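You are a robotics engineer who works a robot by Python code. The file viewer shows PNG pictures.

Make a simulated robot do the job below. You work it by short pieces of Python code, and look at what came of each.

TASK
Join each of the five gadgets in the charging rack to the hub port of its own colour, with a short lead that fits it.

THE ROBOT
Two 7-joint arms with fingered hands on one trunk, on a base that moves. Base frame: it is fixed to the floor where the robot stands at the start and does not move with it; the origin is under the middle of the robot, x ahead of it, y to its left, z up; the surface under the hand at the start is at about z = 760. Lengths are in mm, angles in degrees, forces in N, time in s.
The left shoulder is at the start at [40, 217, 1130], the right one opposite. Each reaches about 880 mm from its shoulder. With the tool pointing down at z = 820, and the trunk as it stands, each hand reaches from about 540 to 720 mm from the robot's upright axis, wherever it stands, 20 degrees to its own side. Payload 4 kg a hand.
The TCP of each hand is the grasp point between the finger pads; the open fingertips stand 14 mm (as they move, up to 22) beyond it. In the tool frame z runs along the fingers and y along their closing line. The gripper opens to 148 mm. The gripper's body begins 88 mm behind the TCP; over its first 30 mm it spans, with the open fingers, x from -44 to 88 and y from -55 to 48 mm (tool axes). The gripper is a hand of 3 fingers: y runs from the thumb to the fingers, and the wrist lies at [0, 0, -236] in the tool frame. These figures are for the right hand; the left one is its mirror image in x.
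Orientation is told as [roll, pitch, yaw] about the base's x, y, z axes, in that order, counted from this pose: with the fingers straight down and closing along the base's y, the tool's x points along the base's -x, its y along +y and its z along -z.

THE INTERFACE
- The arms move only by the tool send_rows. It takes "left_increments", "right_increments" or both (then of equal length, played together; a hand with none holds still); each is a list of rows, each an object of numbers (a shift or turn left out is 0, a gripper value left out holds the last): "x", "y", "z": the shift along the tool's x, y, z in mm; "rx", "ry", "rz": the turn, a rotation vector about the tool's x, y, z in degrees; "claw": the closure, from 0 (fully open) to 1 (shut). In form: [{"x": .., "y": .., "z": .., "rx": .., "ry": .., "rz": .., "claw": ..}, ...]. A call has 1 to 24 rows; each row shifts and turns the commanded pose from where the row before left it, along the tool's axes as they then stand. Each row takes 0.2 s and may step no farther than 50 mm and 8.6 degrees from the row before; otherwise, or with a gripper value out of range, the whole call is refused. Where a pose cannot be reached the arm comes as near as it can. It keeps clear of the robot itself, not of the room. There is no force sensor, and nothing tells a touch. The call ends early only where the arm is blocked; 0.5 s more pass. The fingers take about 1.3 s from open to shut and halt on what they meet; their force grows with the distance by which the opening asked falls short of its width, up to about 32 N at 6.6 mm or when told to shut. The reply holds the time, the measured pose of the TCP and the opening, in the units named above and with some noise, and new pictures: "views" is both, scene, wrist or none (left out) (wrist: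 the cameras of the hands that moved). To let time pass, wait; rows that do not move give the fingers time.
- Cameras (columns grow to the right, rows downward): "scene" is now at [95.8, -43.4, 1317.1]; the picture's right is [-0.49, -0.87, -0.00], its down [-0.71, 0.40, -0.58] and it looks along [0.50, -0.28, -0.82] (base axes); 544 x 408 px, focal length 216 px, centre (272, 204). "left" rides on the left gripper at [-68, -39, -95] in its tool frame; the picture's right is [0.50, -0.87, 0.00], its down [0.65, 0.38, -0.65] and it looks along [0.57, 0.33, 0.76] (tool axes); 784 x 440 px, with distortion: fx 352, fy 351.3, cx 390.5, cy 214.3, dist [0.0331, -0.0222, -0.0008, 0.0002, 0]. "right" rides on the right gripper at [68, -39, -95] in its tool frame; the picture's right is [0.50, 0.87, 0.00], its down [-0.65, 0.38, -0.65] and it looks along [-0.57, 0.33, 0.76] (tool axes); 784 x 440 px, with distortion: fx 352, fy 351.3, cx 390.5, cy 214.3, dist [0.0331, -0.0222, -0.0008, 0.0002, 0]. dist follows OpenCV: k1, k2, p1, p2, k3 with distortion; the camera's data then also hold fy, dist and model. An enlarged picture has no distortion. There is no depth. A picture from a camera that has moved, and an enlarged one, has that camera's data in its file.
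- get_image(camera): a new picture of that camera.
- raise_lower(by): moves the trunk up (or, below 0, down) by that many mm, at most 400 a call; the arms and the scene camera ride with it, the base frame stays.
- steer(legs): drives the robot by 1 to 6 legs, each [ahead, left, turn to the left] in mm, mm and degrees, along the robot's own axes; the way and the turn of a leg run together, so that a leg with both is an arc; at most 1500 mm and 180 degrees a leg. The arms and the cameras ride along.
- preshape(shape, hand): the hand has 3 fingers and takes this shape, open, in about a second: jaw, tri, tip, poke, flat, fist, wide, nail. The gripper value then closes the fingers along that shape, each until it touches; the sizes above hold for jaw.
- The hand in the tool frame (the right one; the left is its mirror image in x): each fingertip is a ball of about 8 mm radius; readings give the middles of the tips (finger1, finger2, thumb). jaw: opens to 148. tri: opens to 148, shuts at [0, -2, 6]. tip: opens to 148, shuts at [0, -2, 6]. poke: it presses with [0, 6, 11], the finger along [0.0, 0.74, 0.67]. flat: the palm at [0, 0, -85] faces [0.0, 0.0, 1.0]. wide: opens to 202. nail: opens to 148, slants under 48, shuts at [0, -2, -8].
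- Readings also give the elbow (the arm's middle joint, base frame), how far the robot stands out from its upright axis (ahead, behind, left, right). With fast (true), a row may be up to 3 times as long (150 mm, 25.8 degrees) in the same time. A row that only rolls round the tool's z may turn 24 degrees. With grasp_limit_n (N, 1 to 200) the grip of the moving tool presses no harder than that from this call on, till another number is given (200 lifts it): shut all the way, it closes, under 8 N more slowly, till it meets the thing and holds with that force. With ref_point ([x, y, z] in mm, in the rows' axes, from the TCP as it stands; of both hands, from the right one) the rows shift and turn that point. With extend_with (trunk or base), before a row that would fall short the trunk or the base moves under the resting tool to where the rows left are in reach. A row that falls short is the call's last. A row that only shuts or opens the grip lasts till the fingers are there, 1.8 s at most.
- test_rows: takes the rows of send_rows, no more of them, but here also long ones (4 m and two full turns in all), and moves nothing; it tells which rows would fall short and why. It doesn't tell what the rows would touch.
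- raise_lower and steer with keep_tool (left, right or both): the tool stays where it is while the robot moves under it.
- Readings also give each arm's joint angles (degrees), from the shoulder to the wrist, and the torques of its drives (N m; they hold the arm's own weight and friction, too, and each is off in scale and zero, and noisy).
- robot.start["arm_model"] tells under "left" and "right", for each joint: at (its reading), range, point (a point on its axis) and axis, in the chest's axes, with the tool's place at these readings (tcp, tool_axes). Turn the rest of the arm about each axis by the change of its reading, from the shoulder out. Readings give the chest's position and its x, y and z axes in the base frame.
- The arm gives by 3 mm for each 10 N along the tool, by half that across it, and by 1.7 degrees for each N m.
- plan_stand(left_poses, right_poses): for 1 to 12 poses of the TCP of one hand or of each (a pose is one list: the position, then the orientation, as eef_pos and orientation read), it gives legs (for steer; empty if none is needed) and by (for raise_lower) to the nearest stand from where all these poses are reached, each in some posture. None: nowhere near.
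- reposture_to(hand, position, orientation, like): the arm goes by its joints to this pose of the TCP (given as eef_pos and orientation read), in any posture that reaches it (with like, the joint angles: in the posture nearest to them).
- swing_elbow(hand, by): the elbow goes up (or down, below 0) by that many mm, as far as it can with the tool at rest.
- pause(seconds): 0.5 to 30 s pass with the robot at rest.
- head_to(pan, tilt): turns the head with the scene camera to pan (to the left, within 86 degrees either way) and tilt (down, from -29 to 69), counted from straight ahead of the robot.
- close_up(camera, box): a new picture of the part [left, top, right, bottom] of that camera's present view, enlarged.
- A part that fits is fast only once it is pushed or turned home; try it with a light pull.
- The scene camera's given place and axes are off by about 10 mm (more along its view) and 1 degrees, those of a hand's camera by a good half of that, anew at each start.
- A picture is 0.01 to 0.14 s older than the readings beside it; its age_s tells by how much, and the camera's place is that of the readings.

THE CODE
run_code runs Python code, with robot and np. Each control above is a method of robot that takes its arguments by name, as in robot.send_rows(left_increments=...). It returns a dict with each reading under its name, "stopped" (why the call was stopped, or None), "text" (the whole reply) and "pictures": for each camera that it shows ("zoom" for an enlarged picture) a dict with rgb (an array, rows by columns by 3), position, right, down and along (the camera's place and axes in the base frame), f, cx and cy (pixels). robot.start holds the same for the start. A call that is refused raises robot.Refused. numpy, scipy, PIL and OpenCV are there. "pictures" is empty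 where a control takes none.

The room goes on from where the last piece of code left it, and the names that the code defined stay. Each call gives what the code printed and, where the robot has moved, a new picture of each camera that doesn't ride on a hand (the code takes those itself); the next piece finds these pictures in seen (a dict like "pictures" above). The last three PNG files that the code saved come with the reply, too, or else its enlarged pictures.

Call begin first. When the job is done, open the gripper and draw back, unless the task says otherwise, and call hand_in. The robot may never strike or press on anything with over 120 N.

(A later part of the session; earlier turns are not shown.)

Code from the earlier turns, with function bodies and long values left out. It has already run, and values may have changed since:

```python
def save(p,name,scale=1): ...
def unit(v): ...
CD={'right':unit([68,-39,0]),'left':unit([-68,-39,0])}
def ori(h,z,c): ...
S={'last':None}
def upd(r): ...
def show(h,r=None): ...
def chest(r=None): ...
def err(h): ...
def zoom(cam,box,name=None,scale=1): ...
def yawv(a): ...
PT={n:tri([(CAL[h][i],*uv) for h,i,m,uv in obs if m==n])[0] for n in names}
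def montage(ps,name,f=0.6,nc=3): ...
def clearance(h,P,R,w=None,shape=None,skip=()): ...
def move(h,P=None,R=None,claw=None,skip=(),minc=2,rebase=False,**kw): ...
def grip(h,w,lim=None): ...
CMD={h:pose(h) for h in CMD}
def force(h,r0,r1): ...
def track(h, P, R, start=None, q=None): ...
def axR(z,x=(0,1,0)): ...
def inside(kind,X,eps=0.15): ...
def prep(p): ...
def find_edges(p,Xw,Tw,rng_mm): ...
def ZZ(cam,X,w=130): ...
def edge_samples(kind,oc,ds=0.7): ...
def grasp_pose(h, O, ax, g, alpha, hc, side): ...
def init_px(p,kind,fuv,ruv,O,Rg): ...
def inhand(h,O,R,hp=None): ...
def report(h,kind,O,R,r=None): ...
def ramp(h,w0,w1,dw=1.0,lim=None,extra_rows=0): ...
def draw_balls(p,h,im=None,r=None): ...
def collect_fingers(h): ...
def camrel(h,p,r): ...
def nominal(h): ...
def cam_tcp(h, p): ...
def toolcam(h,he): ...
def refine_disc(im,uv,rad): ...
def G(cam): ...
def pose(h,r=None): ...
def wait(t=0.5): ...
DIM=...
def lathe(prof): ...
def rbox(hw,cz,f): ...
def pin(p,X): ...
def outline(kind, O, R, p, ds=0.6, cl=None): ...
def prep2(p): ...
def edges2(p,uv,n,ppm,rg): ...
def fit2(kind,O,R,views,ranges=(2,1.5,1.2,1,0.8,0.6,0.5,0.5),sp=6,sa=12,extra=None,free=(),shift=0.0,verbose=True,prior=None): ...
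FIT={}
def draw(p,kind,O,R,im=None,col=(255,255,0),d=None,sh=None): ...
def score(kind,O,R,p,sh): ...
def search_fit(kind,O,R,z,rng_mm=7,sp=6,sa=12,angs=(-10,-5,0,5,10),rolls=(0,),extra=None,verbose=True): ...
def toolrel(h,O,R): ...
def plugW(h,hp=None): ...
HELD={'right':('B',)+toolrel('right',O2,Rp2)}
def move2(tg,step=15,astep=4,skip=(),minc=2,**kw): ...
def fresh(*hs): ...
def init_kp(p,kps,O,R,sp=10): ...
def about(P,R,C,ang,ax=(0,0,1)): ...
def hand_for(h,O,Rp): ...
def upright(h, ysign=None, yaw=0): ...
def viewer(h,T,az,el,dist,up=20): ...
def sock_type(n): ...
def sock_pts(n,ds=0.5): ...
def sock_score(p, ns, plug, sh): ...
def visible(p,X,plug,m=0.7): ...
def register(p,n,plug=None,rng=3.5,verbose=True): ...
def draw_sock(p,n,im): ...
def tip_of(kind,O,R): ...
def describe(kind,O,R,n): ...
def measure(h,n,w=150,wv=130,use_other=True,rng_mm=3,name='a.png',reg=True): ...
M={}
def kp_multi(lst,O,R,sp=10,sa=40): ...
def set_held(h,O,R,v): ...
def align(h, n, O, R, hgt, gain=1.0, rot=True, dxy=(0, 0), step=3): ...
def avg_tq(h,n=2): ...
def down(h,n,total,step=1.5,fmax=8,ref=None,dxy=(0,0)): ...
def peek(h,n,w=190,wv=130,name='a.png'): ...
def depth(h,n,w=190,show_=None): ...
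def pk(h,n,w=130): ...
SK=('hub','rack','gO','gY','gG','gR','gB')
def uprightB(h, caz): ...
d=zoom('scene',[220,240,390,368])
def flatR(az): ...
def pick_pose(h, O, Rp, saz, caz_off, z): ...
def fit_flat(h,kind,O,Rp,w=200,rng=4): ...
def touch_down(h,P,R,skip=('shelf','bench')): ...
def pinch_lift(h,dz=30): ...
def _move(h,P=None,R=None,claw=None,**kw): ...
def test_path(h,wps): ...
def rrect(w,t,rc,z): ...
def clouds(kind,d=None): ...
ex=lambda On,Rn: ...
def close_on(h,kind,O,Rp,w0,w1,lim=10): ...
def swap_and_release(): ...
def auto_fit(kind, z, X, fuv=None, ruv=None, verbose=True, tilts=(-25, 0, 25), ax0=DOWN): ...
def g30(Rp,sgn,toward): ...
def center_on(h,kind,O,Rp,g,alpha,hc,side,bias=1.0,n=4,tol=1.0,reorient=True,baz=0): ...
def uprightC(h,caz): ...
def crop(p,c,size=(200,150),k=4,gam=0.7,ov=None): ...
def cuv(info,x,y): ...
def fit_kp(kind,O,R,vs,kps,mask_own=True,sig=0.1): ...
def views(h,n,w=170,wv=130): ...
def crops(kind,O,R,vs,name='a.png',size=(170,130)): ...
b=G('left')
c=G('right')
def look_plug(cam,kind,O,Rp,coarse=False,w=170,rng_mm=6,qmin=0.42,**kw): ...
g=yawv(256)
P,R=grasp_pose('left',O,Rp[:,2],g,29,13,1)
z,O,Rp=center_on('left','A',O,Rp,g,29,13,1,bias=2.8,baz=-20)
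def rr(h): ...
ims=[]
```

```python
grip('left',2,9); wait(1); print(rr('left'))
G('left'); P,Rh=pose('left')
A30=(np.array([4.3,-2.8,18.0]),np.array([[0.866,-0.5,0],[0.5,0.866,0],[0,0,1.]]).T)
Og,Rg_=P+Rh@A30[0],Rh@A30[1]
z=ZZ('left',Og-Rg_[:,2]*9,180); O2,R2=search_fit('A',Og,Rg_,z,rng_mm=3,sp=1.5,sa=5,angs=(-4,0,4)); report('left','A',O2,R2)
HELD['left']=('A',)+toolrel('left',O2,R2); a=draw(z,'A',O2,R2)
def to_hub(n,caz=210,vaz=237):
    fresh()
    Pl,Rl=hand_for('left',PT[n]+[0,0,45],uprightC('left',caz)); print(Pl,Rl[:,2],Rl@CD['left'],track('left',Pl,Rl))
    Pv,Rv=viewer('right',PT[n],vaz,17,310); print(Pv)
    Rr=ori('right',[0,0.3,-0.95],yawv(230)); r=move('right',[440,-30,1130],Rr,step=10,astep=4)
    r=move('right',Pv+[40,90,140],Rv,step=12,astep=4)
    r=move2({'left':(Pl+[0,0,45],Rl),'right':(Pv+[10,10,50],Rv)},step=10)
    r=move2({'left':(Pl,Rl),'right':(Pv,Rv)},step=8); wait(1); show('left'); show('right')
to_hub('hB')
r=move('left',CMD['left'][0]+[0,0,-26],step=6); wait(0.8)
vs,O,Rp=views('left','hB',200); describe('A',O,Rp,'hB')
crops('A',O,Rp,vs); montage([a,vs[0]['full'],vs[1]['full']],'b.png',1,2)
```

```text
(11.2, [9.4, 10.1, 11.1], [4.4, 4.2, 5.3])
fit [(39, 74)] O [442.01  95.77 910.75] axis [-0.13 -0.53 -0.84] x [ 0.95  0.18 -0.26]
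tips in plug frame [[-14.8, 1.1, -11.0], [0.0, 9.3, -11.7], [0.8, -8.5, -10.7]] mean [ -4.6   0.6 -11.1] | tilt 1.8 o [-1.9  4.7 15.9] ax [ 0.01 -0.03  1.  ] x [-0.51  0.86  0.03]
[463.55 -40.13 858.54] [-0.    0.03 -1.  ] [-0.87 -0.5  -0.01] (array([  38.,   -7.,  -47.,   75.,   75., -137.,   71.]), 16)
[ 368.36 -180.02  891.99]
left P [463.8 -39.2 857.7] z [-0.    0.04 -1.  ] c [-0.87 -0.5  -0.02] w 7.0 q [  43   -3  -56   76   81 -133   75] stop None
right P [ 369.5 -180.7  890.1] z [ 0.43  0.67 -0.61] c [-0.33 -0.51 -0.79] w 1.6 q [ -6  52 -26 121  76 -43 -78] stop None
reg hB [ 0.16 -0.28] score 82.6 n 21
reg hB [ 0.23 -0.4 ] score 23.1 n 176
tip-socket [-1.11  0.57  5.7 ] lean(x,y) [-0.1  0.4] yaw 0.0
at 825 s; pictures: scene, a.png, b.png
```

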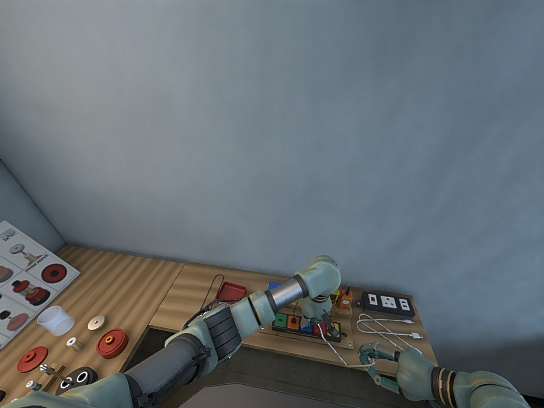

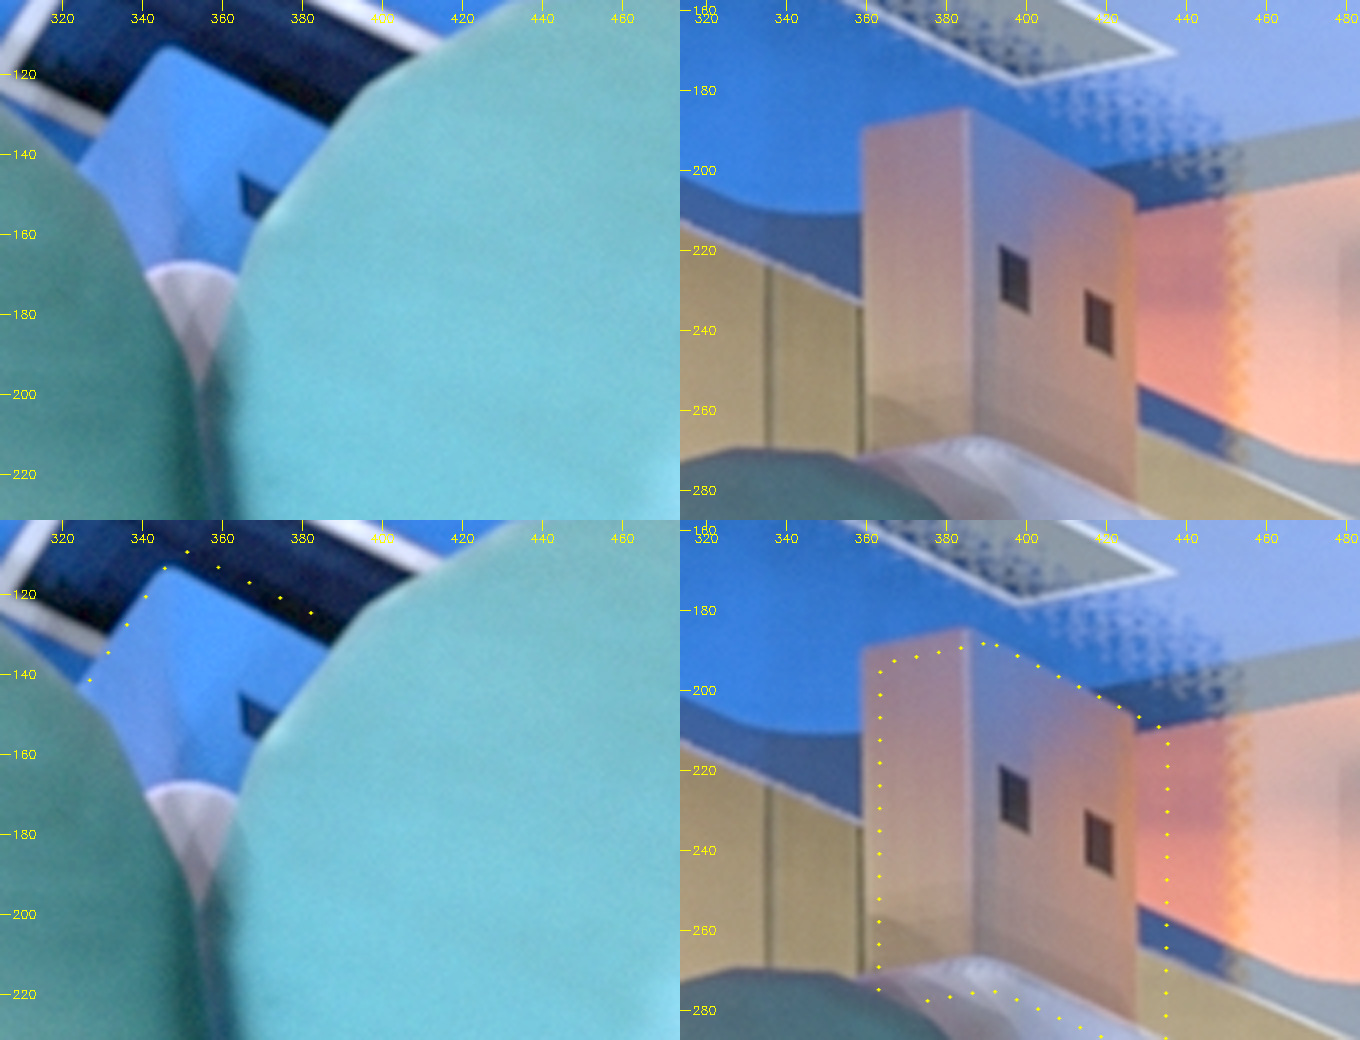

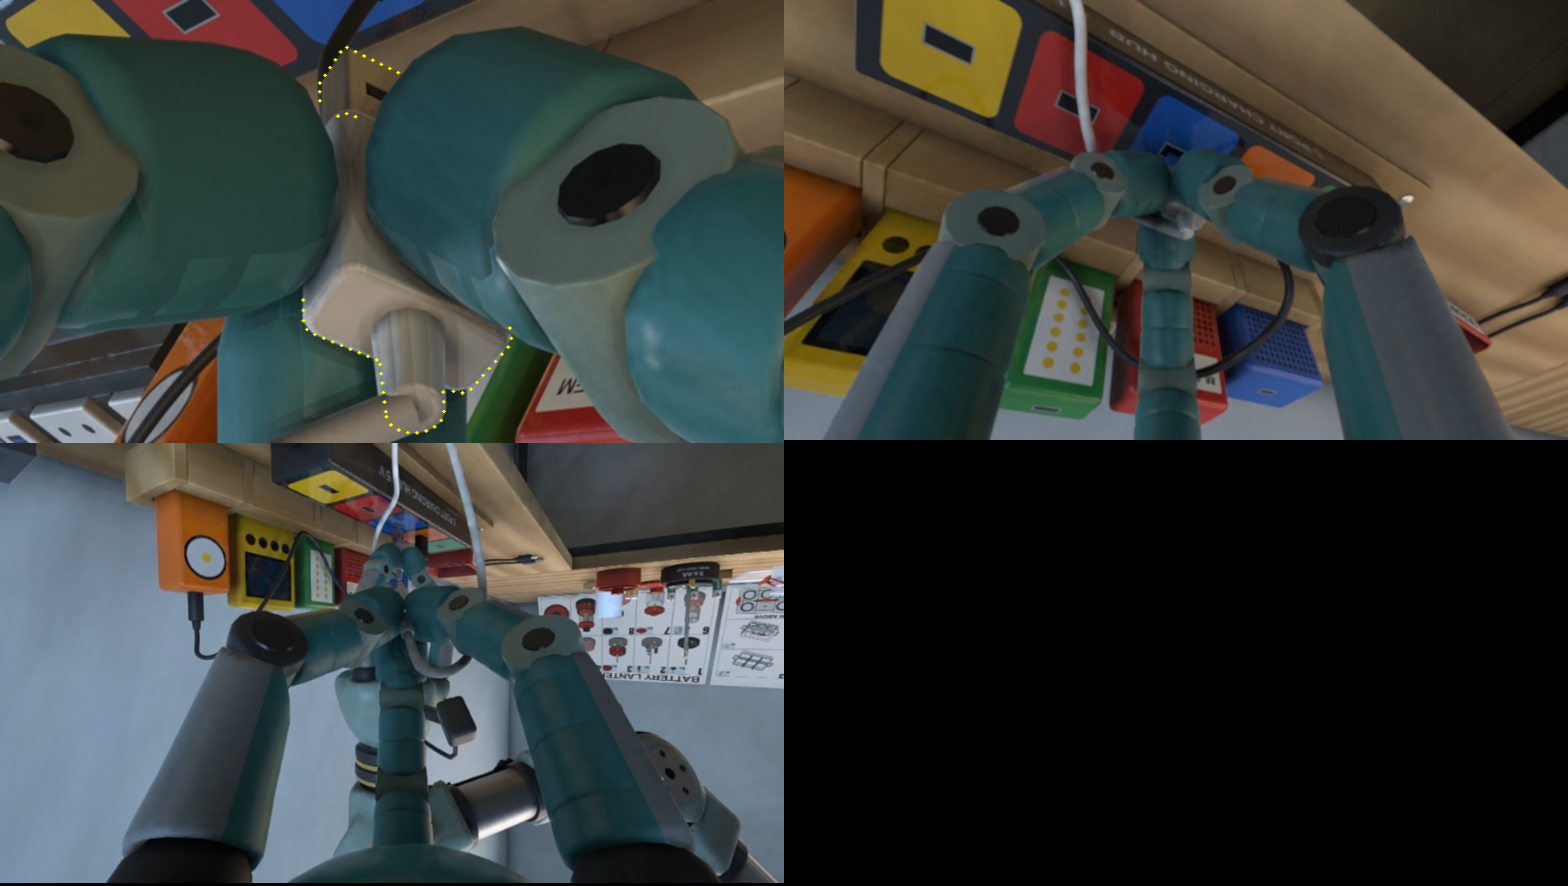

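```python
def kpA(R,own,left,near,right,h1,h2,dx=680):
    sx=np.sign(R[:,0]@[0,-1,0]); sy=np.sign(R[:,1]@[-1,0,0]); i0,i1=M['ci']
    k0=[((6*sx,2.25*sy,12),cuv(i0,*own))] if own else []
    k1=[((a[0]*sx,a[1]*sy,a[2]),cuv(i1,b[0]-dx,b[1])) for a,b in [((6,-2.25,12),left),((6,2.25,12),near),((-6,2.25,12),right),((3.05,2.25,6.8),h1),((-3.05,2.25,6.8),h2)] if b]
    return [k0,k1]
O,Rp=fit_kp('A',O,Rp,vs,kpA(Rp,(167,43),(862,129),(966,106),(1135,196),(1015,280),(1099,324)),sig=0.07); describe('A',O,Rp,'hB'); set_held('left',O,Rp,vs[0]); print(HELD['left'][1],HELD['left'][2].T,rr('left'))
r=align('left','hB',O,Rp,2.5); grip('left',2,18); wait(0.8); print(rr('left'))
vs,O,Rp=views('left','hB',200); describe('A',O,Rp,'hB'); crops('A',O,Rp,vs)
```

```text
fit [(29, 41), (38, 79)] O [462.58 -33.92 814.78] axis [ 0.02  0.   -1.  ] x [0.05 1.   0.  ]
kp res mm [-0.01 -0.   -0.14  0.01  0.16  0.    0.03  0.01 -0.01 -0.   -0.01 -0.03]
tip-socket [0.07 0.7  4.99] lean(x,y) [1.4 0.1] yaw -2.4
[ 4.59 -2.43 16.63] [[ 0.89 -0.46  0.04]
 [ 0.46  0.89 -0.03]
 [-0.02  0.04  1.  ]] (7.0, [7.6, 10.2, 9.9], [4.6, 4.8, 4.4])
(5.9, [6.9, 9.1, 9.4], [3.9, 5.5, 4.7])
reg hB [0.24 1.49] score 62.4 n 20
reg hB [ 0.2 -0.3] score 22.6 n 176
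tip-socket [-0.01 -0.42  2.72] lean(x,y) [-0.  -0.3] yaw 0.0
at 827 s; pictures: scene, a.png
```

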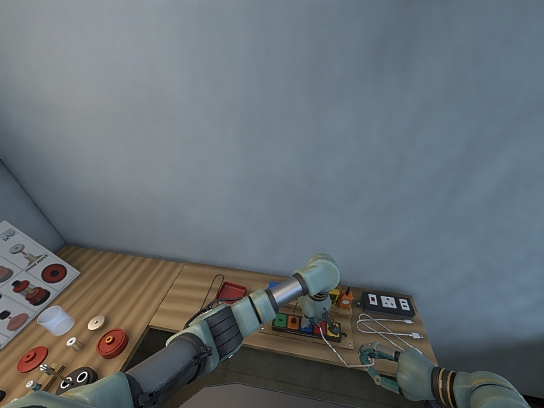

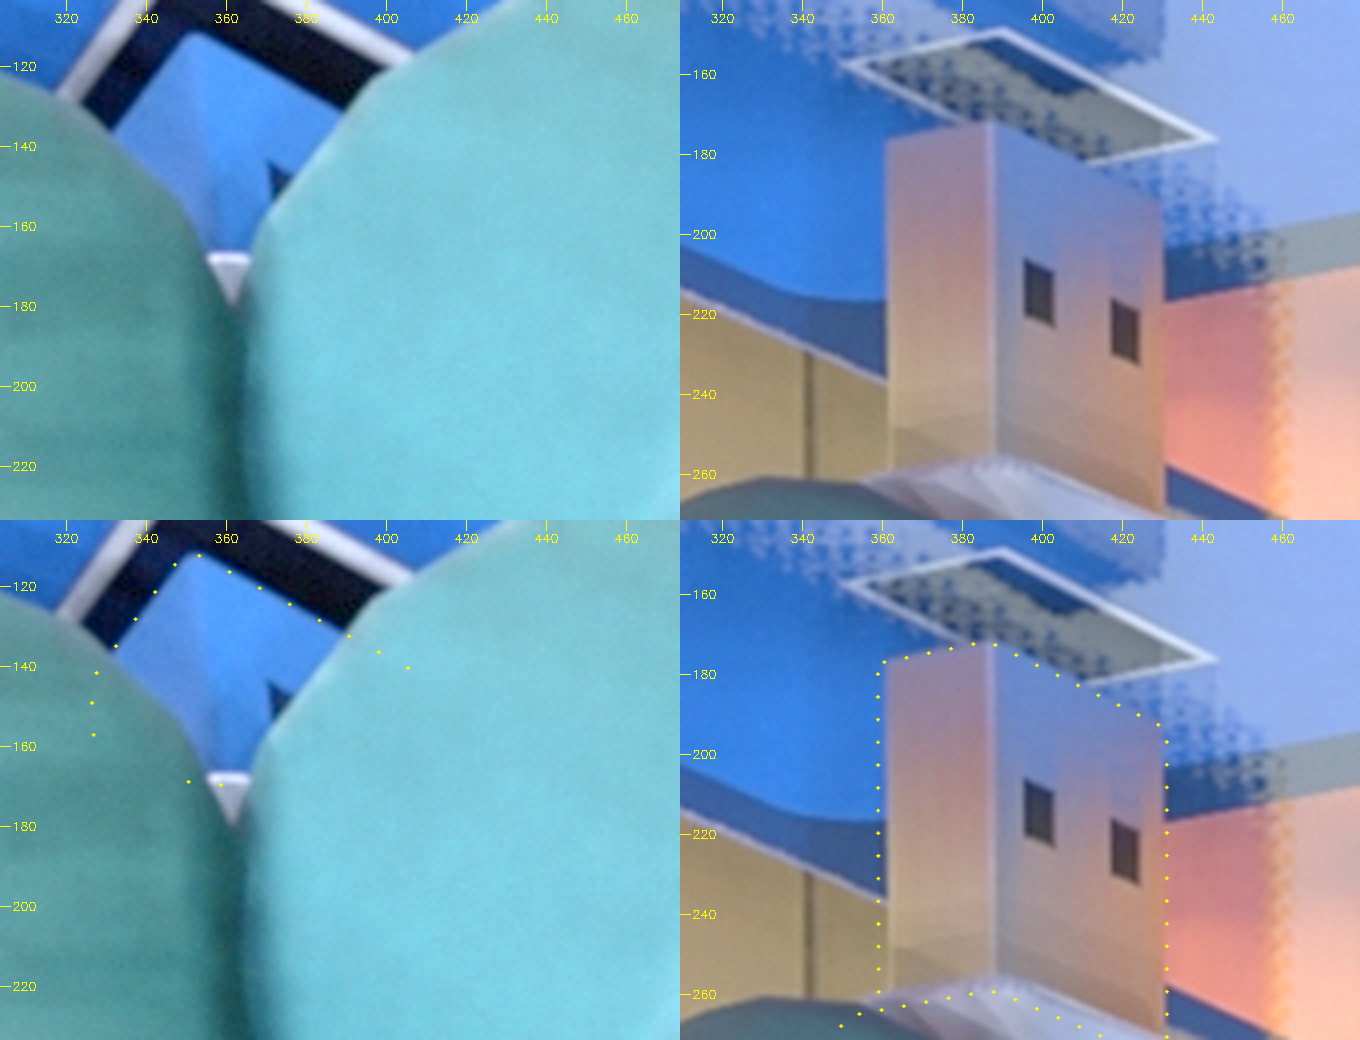

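```python
M['ref']=avg_tq('left',2)
def push(h,n,d,step=2):
    move(h,CMD[h][0]+[0,0,-d],step=step,skip=SK); F=force(h,M['ref'],avg_tq(h,1)); print('push',d,'F',F.round(1),rr(h)); return F
move('left',CMD['left'][0]+[0,0.3,0],skip=SK)
F=push('left','hB',6.5,1.5); ims=[pk('right','hB')]
if F[2]<4.5:
    F=push('left','hB',10); ims.append(pk('right','hB'))
    if F[2]>6:
        F=push('left','hB',7); ims+=[pk('right','hB'),pk('left','hB')]
montage(ims,'a.png',1,2)
```

```text
push 6.5 F [-0.7 -0.8  1.1] (6.7, [5.3, 8.1, 9.2], [4.0, 4.7, 5.7])
push 10 F [-2.4 -0.8 11.5] (7.1, [5.3, 8.7, 9.2], [4.0, 4.3, 5.7])
push 7 F [-4.1 -1.9 13.5] (7.7, [5.3, 8.8, 9.2], [4.0, 4.2, 5.7])
at 834 s; pictures: scene, a.png
```

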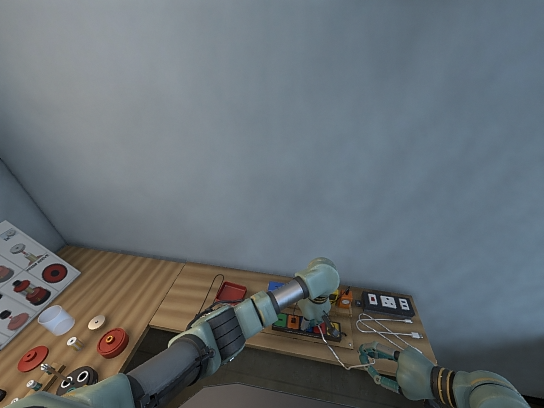

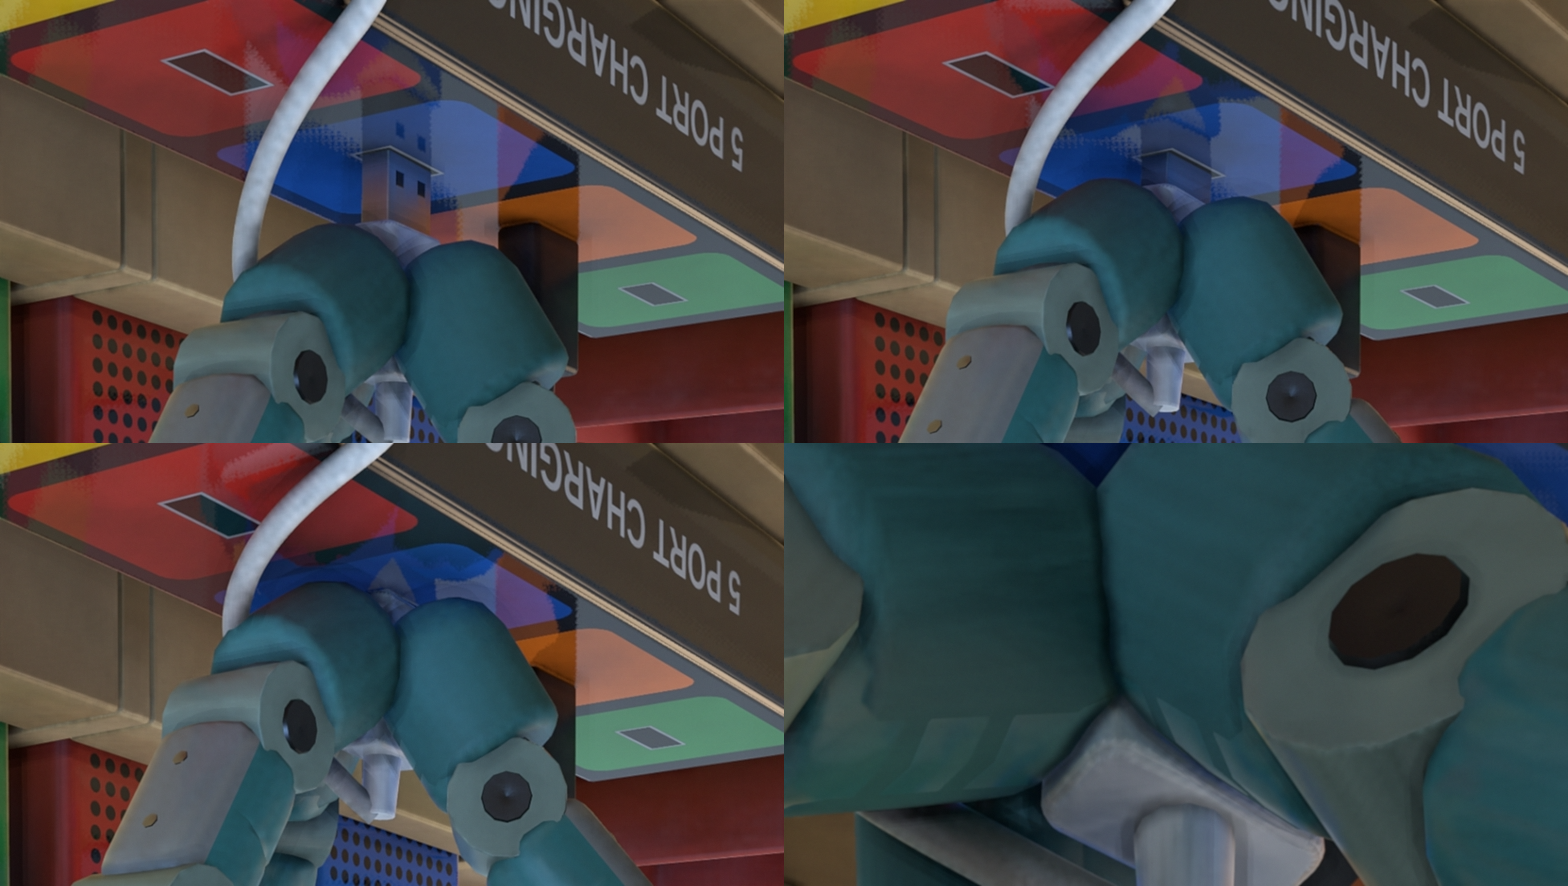

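```python
def finish_hub(h,n):
    F=push(h,n,2)
    move(h,CMD[h][0]+[0,0,F[2]/2.1-1],skip=SK)
    for i in range(4):
        move(h,CMD[h][0]+[0,0,1.5],skip=SK); F=force(h,M['ref'],avg_tq(h,1)); print('pull',F.round(1))
        if F[2]<-2.5: break
    move(h,CMD[h][0]+[0,0,-1.5],skip=SK)
    ramp(h,4,26,2); wait(0.4)
finish_hub('left','hB')
a=ZZ('left',PT['hB']+[0,0,14],200); b=ZZ('right',PT['hB']+[0,0,14],150)
r=move('left',CMD['left'][0]+[0,0,22],step=5,skip=SK); r=ramp('left',26,40,4); c=G('left')
r=move('left',CMD['left'][0]+[0,4,50],step=8,skip=SK); wait(0.5); d=ZZ('right',PT['hB']+[0,0,14],150)
montage([a,b,c,d],'a.png',1,2)
```

```text
push 2 F [-6.4 -0.4 17.3] (7.9, [5.5, 8.8, 9.2], [1.7, 4.2, 5.7])
pull [-1.1 -3.9  0.1]
pull [-0.3 -4.3 -2.4]
pull [ 0.8 -3.8 -5.1]
Traceback (most recent call last):
  File "code108", line 10, in <module>
    finish_hub('left','hB')
    ~~~~~~~~~~^^^^^^^^^^^^^
  File "code108", line 9, in finish_hub
    ramp(h,4,26,2); wait(0.4)
                    ~~~~^^^^^
  File "code42", line 12, in wait
    def wait(t=0.5): return upd(robot.pause(seconds=t))
                                ~~~~~~~~~~~^^^^^^^^^^^
Refused: 0.4 is not a number from 0.5 to 30
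at 841 s; pictures: scene
```

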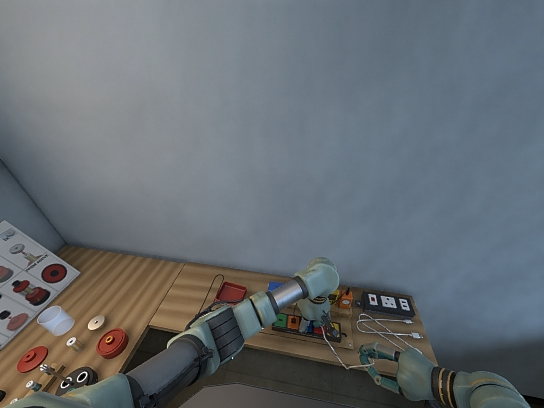

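```python
def wait(t=0.5): return upd(robot.pause(seconds=max(0.5,t)))
wait()
a=ZZ('left',PT['hB']+[0,0,14],200); b=ZZ('right',PT['hB']+[0,0,14],150)
r=move('left',CMD['left'][0]+[0,0,22],step=5,skip=SK); r=ramp('left',26,40,4); c=G('left')
r=move('left',CMD['left'][0]+[0,4,50],step=8,skip=SK); wait(0.5); d=ZZ('right',PT['hB']+[0,0,14],150)
montage([a,b,c,d],'a.png',1,2)
```

```text
at 847 s; pictures: scene, a.png
```

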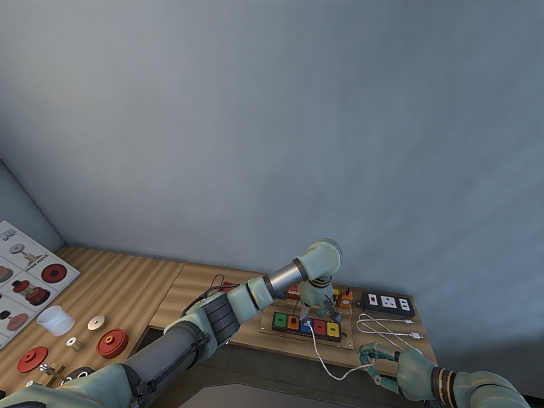

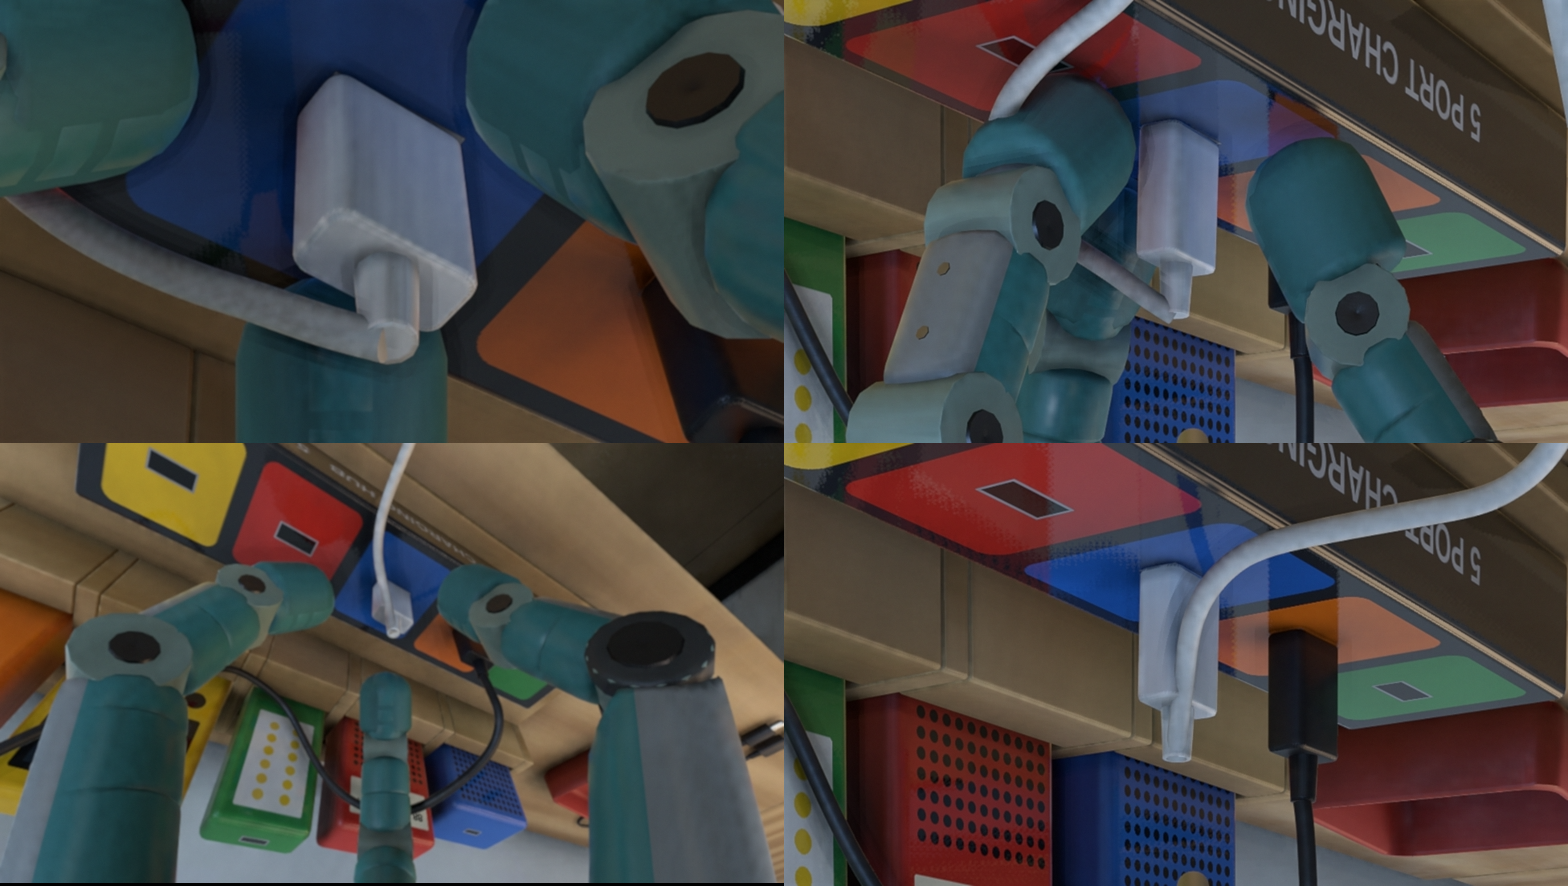

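```python
import inspect
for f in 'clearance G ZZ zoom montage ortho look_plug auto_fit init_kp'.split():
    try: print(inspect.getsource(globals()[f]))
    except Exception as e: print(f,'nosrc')
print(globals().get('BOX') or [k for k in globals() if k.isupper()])
a=G('left'); b=G('right'); s=G('scene'); montage([a,b,s],'a.png',1,2); show('left'); show('right')
```

```text
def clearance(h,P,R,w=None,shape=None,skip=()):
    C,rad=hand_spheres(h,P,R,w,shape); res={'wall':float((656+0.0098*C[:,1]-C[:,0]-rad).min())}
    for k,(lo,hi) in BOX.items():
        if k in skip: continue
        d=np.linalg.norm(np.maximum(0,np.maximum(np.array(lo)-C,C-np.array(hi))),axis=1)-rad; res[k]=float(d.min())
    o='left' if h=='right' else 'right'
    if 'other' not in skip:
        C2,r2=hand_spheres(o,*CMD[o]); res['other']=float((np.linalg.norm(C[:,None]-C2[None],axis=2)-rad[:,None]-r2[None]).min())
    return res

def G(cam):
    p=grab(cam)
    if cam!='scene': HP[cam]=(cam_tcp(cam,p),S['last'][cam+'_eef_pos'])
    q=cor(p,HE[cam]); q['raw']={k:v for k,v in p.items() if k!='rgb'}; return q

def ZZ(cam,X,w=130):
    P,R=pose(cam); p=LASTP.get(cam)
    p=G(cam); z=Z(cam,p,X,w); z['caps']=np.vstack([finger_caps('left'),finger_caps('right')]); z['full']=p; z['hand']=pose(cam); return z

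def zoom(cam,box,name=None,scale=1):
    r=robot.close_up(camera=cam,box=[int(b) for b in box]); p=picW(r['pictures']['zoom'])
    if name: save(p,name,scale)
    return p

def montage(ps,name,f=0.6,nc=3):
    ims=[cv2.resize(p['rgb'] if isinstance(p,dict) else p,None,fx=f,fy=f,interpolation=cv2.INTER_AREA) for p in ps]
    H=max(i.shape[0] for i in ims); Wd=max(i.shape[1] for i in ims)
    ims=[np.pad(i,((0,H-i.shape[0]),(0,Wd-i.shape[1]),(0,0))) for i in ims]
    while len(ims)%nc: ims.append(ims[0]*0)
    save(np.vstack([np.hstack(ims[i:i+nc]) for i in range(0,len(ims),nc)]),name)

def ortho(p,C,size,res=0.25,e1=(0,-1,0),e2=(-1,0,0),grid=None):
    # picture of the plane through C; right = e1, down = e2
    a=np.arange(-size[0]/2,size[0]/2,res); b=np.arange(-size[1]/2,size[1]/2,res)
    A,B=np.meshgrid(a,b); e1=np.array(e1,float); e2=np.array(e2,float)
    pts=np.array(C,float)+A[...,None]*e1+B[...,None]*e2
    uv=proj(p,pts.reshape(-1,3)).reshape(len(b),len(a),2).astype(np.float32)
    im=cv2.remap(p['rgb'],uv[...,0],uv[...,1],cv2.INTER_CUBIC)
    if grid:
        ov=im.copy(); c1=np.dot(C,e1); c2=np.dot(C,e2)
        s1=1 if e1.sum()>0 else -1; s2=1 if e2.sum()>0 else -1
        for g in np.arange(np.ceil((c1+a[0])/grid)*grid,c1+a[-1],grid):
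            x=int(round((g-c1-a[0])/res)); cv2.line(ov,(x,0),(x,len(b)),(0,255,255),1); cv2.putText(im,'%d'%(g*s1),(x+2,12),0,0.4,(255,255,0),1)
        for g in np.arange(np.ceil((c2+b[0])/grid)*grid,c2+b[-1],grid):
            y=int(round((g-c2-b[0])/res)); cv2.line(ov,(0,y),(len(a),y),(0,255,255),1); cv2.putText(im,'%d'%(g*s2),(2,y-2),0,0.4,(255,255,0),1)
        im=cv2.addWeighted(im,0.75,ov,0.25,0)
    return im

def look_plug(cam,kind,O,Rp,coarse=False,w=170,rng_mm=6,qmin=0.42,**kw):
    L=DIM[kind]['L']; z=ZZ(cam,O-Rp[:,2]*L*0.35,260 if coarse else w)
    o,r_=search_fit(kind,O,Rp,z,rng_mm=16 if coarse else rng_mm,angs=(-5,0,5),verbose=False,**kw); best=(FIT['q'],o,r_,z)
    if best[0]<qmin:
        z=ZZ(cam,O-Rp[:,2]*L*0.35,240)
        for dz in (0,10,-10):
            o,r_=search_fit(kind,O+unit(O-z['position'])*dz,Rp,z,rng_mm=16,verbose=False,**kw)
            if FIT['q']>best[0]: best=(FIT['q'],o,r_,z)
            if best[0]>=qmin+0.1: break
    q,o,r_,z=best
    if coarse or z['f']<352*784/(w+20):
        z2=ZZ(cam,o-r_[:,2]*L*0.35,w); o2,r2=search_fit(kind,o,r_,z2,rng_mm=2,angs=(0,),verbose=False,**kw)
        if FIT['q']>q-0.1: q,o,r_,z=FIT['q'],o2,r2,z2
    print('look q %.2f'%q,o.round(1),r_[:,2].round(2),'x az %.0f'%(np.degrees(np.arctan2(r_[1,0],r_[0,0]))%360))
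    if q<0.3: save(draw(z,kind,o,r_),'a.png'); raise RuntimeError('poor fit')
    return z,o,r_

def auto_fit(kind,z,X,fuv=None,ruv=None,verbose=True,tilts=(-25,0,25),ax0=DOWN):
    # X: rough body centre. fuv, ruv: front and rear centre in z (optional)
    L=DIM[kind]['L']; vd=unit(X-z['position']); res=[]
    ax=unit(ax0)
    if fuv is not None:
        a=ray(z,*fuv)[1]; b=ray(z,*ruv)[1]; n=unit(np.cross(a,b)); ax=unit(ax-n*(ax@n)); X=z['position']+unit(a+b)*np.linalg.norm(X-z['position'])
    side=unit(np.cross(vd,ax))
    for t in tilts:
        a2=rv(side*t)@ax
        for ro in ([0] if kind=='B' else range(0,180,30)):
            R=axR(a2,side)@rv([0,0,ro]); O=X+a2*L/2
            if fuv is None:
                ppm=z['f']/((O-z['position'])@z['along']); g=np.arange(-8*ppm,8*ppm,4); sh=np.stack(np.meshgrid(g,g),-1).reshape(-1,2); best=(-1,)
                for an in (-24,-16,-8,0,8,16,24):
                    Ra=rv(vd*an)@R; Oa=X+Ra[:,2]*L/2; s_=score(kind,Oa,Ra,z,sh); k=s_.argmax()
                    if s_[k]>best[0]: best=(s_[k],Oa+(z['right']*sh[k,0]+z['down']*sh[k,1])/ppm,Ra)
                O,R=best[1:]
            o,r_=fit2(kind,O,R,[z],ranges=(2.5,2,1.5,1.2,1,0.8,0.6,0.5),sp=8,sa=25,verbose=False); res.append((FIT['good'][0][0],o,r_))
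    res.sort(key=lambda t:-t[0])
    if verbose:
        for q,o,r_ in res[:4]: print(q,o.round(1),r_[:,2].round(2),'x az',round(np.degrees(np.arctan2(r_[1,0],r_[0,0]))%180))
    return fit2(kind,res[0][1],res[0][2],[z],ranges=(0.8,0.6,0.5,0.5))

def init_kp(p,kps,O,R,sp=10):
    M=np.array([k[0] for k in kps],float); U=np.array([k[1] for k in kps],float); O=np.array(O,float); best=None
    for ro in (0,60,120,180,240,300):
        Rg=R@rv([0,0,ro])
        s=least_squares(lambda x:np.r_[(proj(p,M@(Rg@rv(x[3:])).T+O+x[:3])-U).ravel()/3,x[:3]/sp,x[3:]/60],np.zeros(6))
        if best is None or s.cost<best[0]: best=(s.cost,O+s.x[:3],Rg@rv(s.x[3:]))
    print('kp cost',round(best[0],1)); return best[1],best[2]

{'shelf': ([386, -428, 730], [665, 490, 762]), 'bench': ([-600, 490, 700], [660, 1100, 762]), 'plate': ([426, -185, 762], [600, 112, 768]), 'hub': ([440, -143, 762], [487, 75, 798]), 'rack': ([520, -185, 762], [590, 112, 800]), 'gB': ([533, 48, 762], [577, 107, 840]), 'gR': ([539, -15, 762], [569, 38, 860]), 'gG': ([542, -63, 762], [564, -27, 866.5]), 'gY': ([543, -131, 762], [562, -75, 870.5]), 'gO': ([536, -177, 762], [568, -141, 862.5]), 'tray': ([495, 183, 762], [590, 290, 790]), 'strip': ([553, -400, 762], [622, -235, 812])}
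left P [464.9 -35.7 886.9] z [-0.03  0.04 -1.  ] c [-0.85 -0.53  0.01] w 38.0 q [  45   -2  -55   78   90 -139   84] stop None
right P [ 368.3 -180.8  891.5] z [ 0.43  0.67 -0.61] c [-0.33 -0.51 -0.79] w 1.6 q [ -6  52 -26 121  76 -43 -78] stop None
at 847 s; pictures: a.png
```

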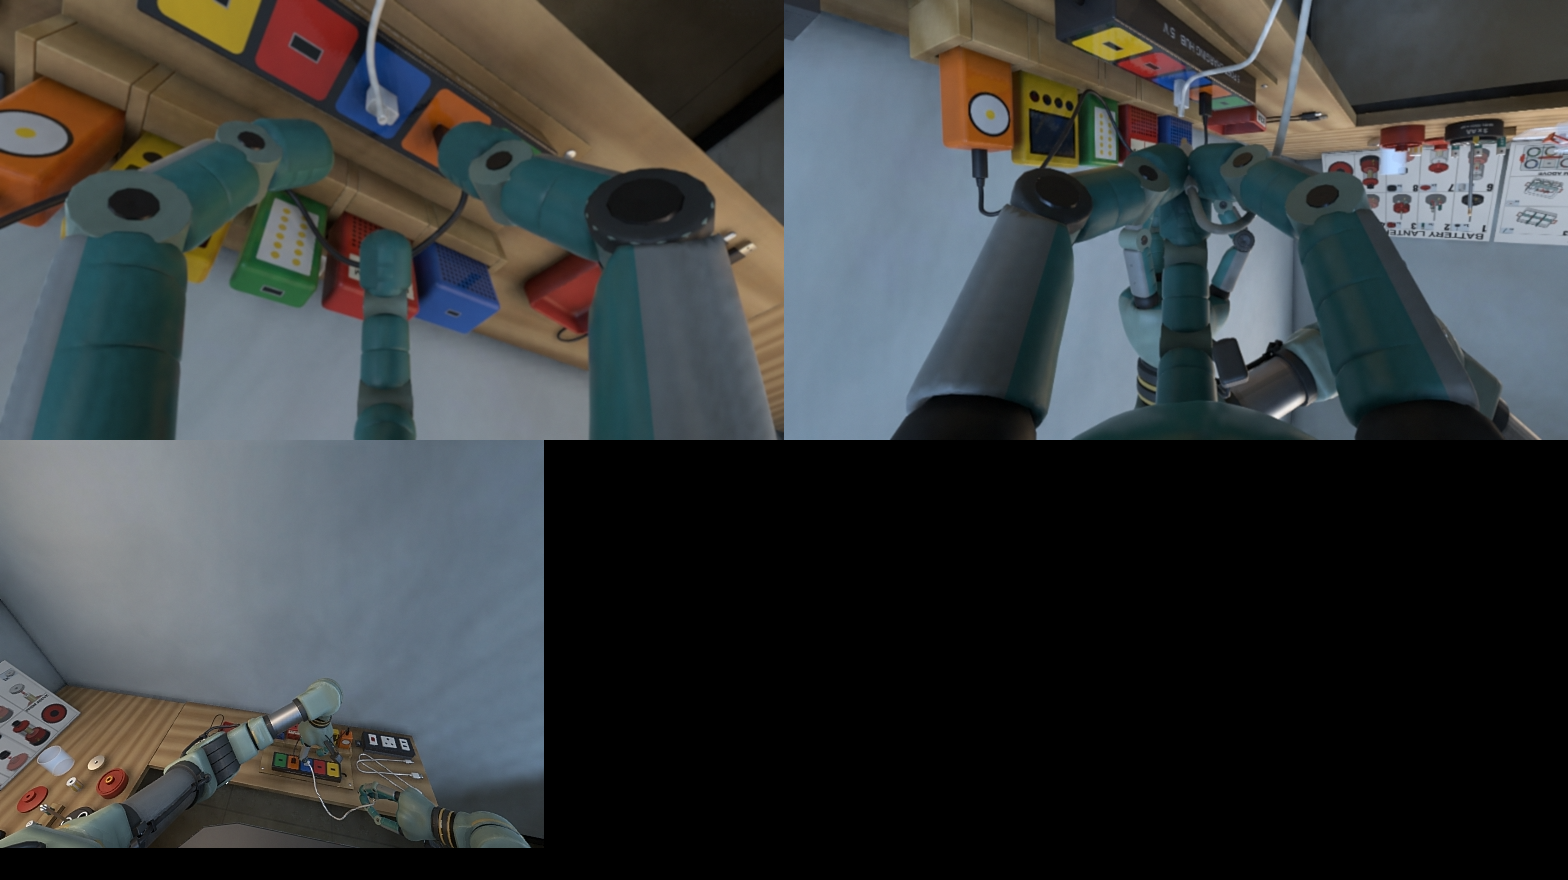

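```python
fresh()
zoom('scene',[250,270,440,410],'a.png')
for caz in (270,90):
    Pg,Rg=hand_for('right',PT['gB']+[0,0,35],uprightC('right',caz)); print(caz,Pg.round(1),Rg[:,2].round(2),(Rg@CD['right']).round(2),track('right',Pg,Rg),{k:round(v) for k,v in clearance('right',Pg-[0,0,35],Rg,skip=('other',)).items()})
for az in (115,130,145,160):
    Pv,Rv=viewer('left',PT['gB'],az,16,270,up=10); print(az,Pv.round(0),Rv[:,2].round(2),track('left',Pv,Rv),{k:round(v) for k,v in clearance('left',Pv,Rv,w=118,skip=('other',)).items()})
```

```text
Traceback (most recent call last):
  File "code115", line 2, in <module>
    zoom('scene',[250,270,440,410],'a.png')
    ~~~~^^^^^^^^^^^^^^^^^^^^^^^^^^^^^^^^^^^
  File "code8", line 31, in zoom
    r=robot.close_up(camera=cam,box=[int(b) for b in box]); p=picW(r['pictures']['zoom'])
Refused: 410 is not a number from 0 to 408
at 847 s; pictures: none, as the robot has not moved
```

```python
zoom('scene',[250,268,440,406],'a.png')
for caz in (270,90):
    Pg,Rg=hand_for('right',PT['gB']+[0,0,35],uprightC('right',caz)); print(caz,Pg.round(1),Rg[:,2].round(2),(Rg@CD['right']).round(2),track('right',Pg,Rg),{k:round(v) for k,v in clearance('right',Pg-[0,0,35],Rg,skip=('other',)).items()})
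for az in (115,130,145,160):
    Pv,Rv=viewer('left',PT['gB'],az,16,270,up=10); print(az,Pv.round(0),Rv[:,2].round(2),track('left',Pv,Rv),{k:round(v) for k,v in clearance('left',Pv,Rv,w=118,skip=('other',)).items()})
```

```text
270 [555.3  80.7 894.1] [-0.09 -0.02 -1.  ] [ 0.04 -1.    0.02] (array([  67.,  -19.,  -65.,   22.,   86., -104.,  -81.]), 4) {'wall': 28, 'shelf': 83, 'bench': 380, 'plate': 77, 'hub': 74, 'rack': 45, 'gB': 5, 'gR': 23, 'gG': 76, 'gY': 95, 'gO': 148, 'tray': 100, 'strip': 254}
90 [553.3  74.1 894.1] [ 0.09  0.02 -1.  ] [-0.04  1.    0.02] (array([  45.,  -20.,  -24.,   55.,   45., -122.,  102.]), 3) {'wall': 61, 'shelf': 83, 'bench': 366, 'plate': 77, 'hub': 72, 'rack': 45, 'gB': 5, 'gR': 4, 'gG': 55, 'gY': 98, 'gO': 164, 'tray': 114, 'strip': 269}
115 [496. 202. 899.] [ 0.29 -0.62 -0.73] (array([ 25.,  45., -36.,  97.,  97., -69., -84.]), 24) {'wall': 110, 'shelf': 101, 'bench': 204, 'plate': 125, 'hub': 133, 'rack': 131, 'gB': 104, 'gR': 134, 'gG': 189, 'gY': 233, 'gO': 297, 'tray': 73, 'strip': 403}
130 [466. 183. 899.] [ 0.44 -0.52 -0.73] (array([ 23.,  51., -46., 112.,  69., -54., -51.]), 24) {'wall': 149, 'shelf': 101, 'bench': 233, 'plate': 108, 'hub': 109, 'rack': 133, 'gB': 103, 'gR': 129, 'gG': 181, 'gY': 224, 'gO': 288, 'tray': 73, 'strip': 394}
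145 [442. 156. 899.] [ 0.56 -0.39 -0.73] (array([ 24.,  49., -57., 124.,  41., -63., -10.]), 20) {'wall': 164, 'shelf': 101, 'bench': 276, 'plate': 101, 'hub': 91, 'rack': 132, 'gB': 105, 'gR': 123, 'gG': 171, 'gY': 212, 'gO': 275, 'tray': 81, 'strip': 381}
160 [425. 124. 899.] [ 0.64 -0.23 -0.73] (array([ 29.,  42., -70., 129.,  30., -86.,  24.]), 15) {'wall': 174, 'shelf': 101, 'bench': 311, 'plate': 103, 'hub': 83, 'rack': 131, 'gB': 108, 'gR': 115, 'gG': 158, 'gY': 198, 'gO': 257, 'tray': 99, 'strip': 351}
at 847 s; pictures: a.png
```

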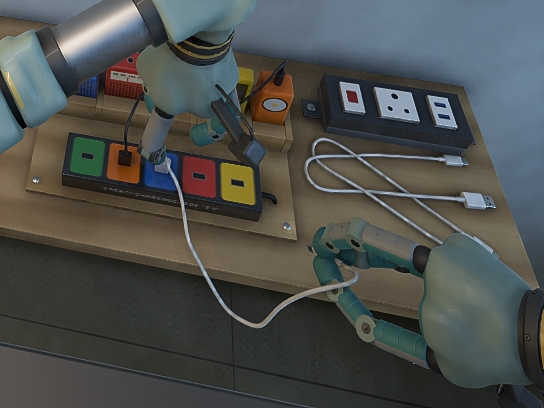

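```python
print([j['range'] for j in robot.start['arm_model']['right']['joints']] if 'joints' in robot.start['arm_model']['right'] else robot.start['arm_model']['right'])
c,C=chest(); print(c,C.round(2))
Pg,Rg=hand_for('right',PT['gB']+[0,0,35],uprightC('right',270))
Rm=ori('right',[0.1,0.2,-0.97],yawv(255))
print(test_path('right',[([430,-90,960],Rm),([500,20,950],Rg),(Pg,Rg)]))
print(test_path('right',[([430,-90,960],Rm),([500,20,950],Rg),(Pg,Rg),(Pg-[0,0,40],Rg)]))
_ch=chest
for dz in (0,-50,-100,-150):
    chest=lambda r=None,dz=dz:(_ch()[0]+[0,0,dz],_ch()[1])
    print(dz,track('right',Pg,Rg),track('right',Pg-[0,0,40],Rg),track('left',*viewer('left',PT['gB'],120,16,270,up=10)))
chest=_ch
```

```text
{'at': [66.31, 84.31, -37.86, 104.59, -159.08, 163.95, 36.24], 'range': [[-66.0, 170.0], [-23.0, 147.0], [-147.0, 147.0], [2.0, 144.0], [-164.0, 164.0], [-164.0, 164.0], [-172.0, 172.0]], 'point': [[35.8, -143.5, 1.3], [35.8, -213.6, 1.5], [45.8, -322.7, -2.5], [95.3, -575.2, 2.5], [177.8, -576.1, 47.2], [333.4, -517.4, 136.8], [333.7, -517.6, 81.8]], 'axis': [[0.0, -1.0, 0.0026], [-0.3984, -0.0024, -0.9172], [0.091, -0.9952, -0.037], [-0.4761, -0.0761, 0.8761], [0.8236, 0.3108, 0.4745], [0.7017, 0.5099, -0.4977], [0.0064, -0.0039, -1.0]], 'slides': [False, False, False, False, False, False, False], 'tcp': [334.9, -518.3, -98.8], 'tool_axes': [[-1.0, 0.0002, -0.0064], [0.0002, 1.0, -0.0039], [0.0064, -0.0039, -1.0]]}
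[   1.51    0.14 1311.6 ] [[ 1. -0.  0.]
 [ 0.  1. -0.]
 [-0.  0.  1.]]
right hand would fall short: row 4, 5, 6, 7 (row 4: the arm would meet the other arm; short by 56.0 mm and 10.0 degrees; the last pose is in reach with the trunk moved by -50.0 mm; with extend_with the robot looks for a place from which the rows are in reach)
right hand would fall short: row 4, 5, 6, 7, 8 (row 4: the arm would meet the other arm; short by 56.0 mm and 10.0 degrees; the last pose is in reach with the trunk moved by -100.0 mm; with extend_with the robot looks for a place from which the rows are in reach)
0 (array([  67.,  -19.,  -65.,   22.,   86., -104.,  -81.]), 4) (array([ 67., -20., -90.,  16., 104., -90., -88.]), 'fail at 1.00') (array([ 24.,  48., -39., 102.,  89., -62., -75.]), 24)
-50 (array([  69.,  -14.,  -67.,   36.,   96., -115.,  -68.]), 9) (array([  67.,  -18.,  -66.,   26.,   89., -106.,  -77.]), 5) (array([ 17.,  34., -13., 108.,  93., -94., -66.]), 15)
-100 (array([  74.,  -12.,  -69.,   42.,  106., -121.,  -60.]), 11) (array([  70.,  -13.,  -68.,   38.,   99., -116.,  -66.]), 10) (array([  23.,    6.,   17.,  113.,  114., -156.,  -41.]), 3)
-150 (array([  79.,  -11.,  -71.,   45.,  115., -127.,  -54.]), 6) (array([  75.,  -11.,  -69.,   43.,  108., -122.,  -58.]), 6) (array([  27.,   12.,   12.,  116.,  126., -161.,  -25.]), 3)
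at 847 s; pictures: scene
```

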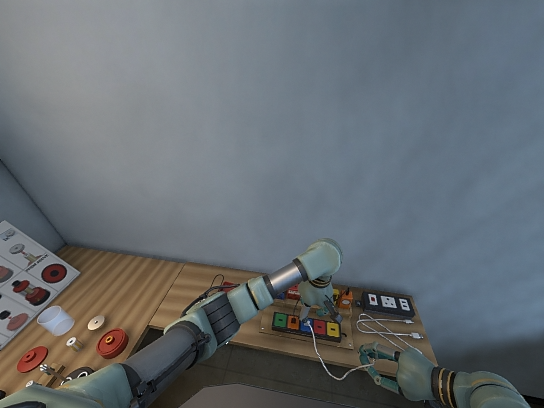

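```python
Pv,Rv=viewer('left',PT['gB'],130,16,290,up=10)
move('left',CMD['left'][0]+[0,0,70],step=15,skip=SK)
print(test_path('left',[(Pv+[0,0,70],Rv),(Pv,Rv)]))
r=move('left',Pv+[0,0,70],Rv,claw=0.2,step=18,astep=5); show('left')
for dz in (0,-60,-90,-120):
    chest=lambda r=None,dz=dz:(_ch()[0]+[0,0,dz],_ch()[1])
    print(dz,track('left',Pv,Rv))
chest=_ch
a=G('left'); b=G('right'); montage([a,b],'a.png',1,2)
```

```text
every row is in reach
left P [453.8 199.3 973.7] z [ 0.44 -0.53 -0.72] c [-0.47  0.55 -0.69] w 117.0 q [ 16  50 -26 123  81 -74 -47] stop None
0 (array([ 11.,  44., -26., 114.,  75., -68., -58.]), 25)
-60 (array([ 16.,  48., -26., 122.,  80., -75., -48.]), 19)
-90 (array([ 20.,  50., -26., 125.,  83., -78., -43.]), 17)
-120 (array([ 24.,  52., -27., 127.,  87., -81., -38.]), 15)
at 853 s; pictures: scene, a.png
```

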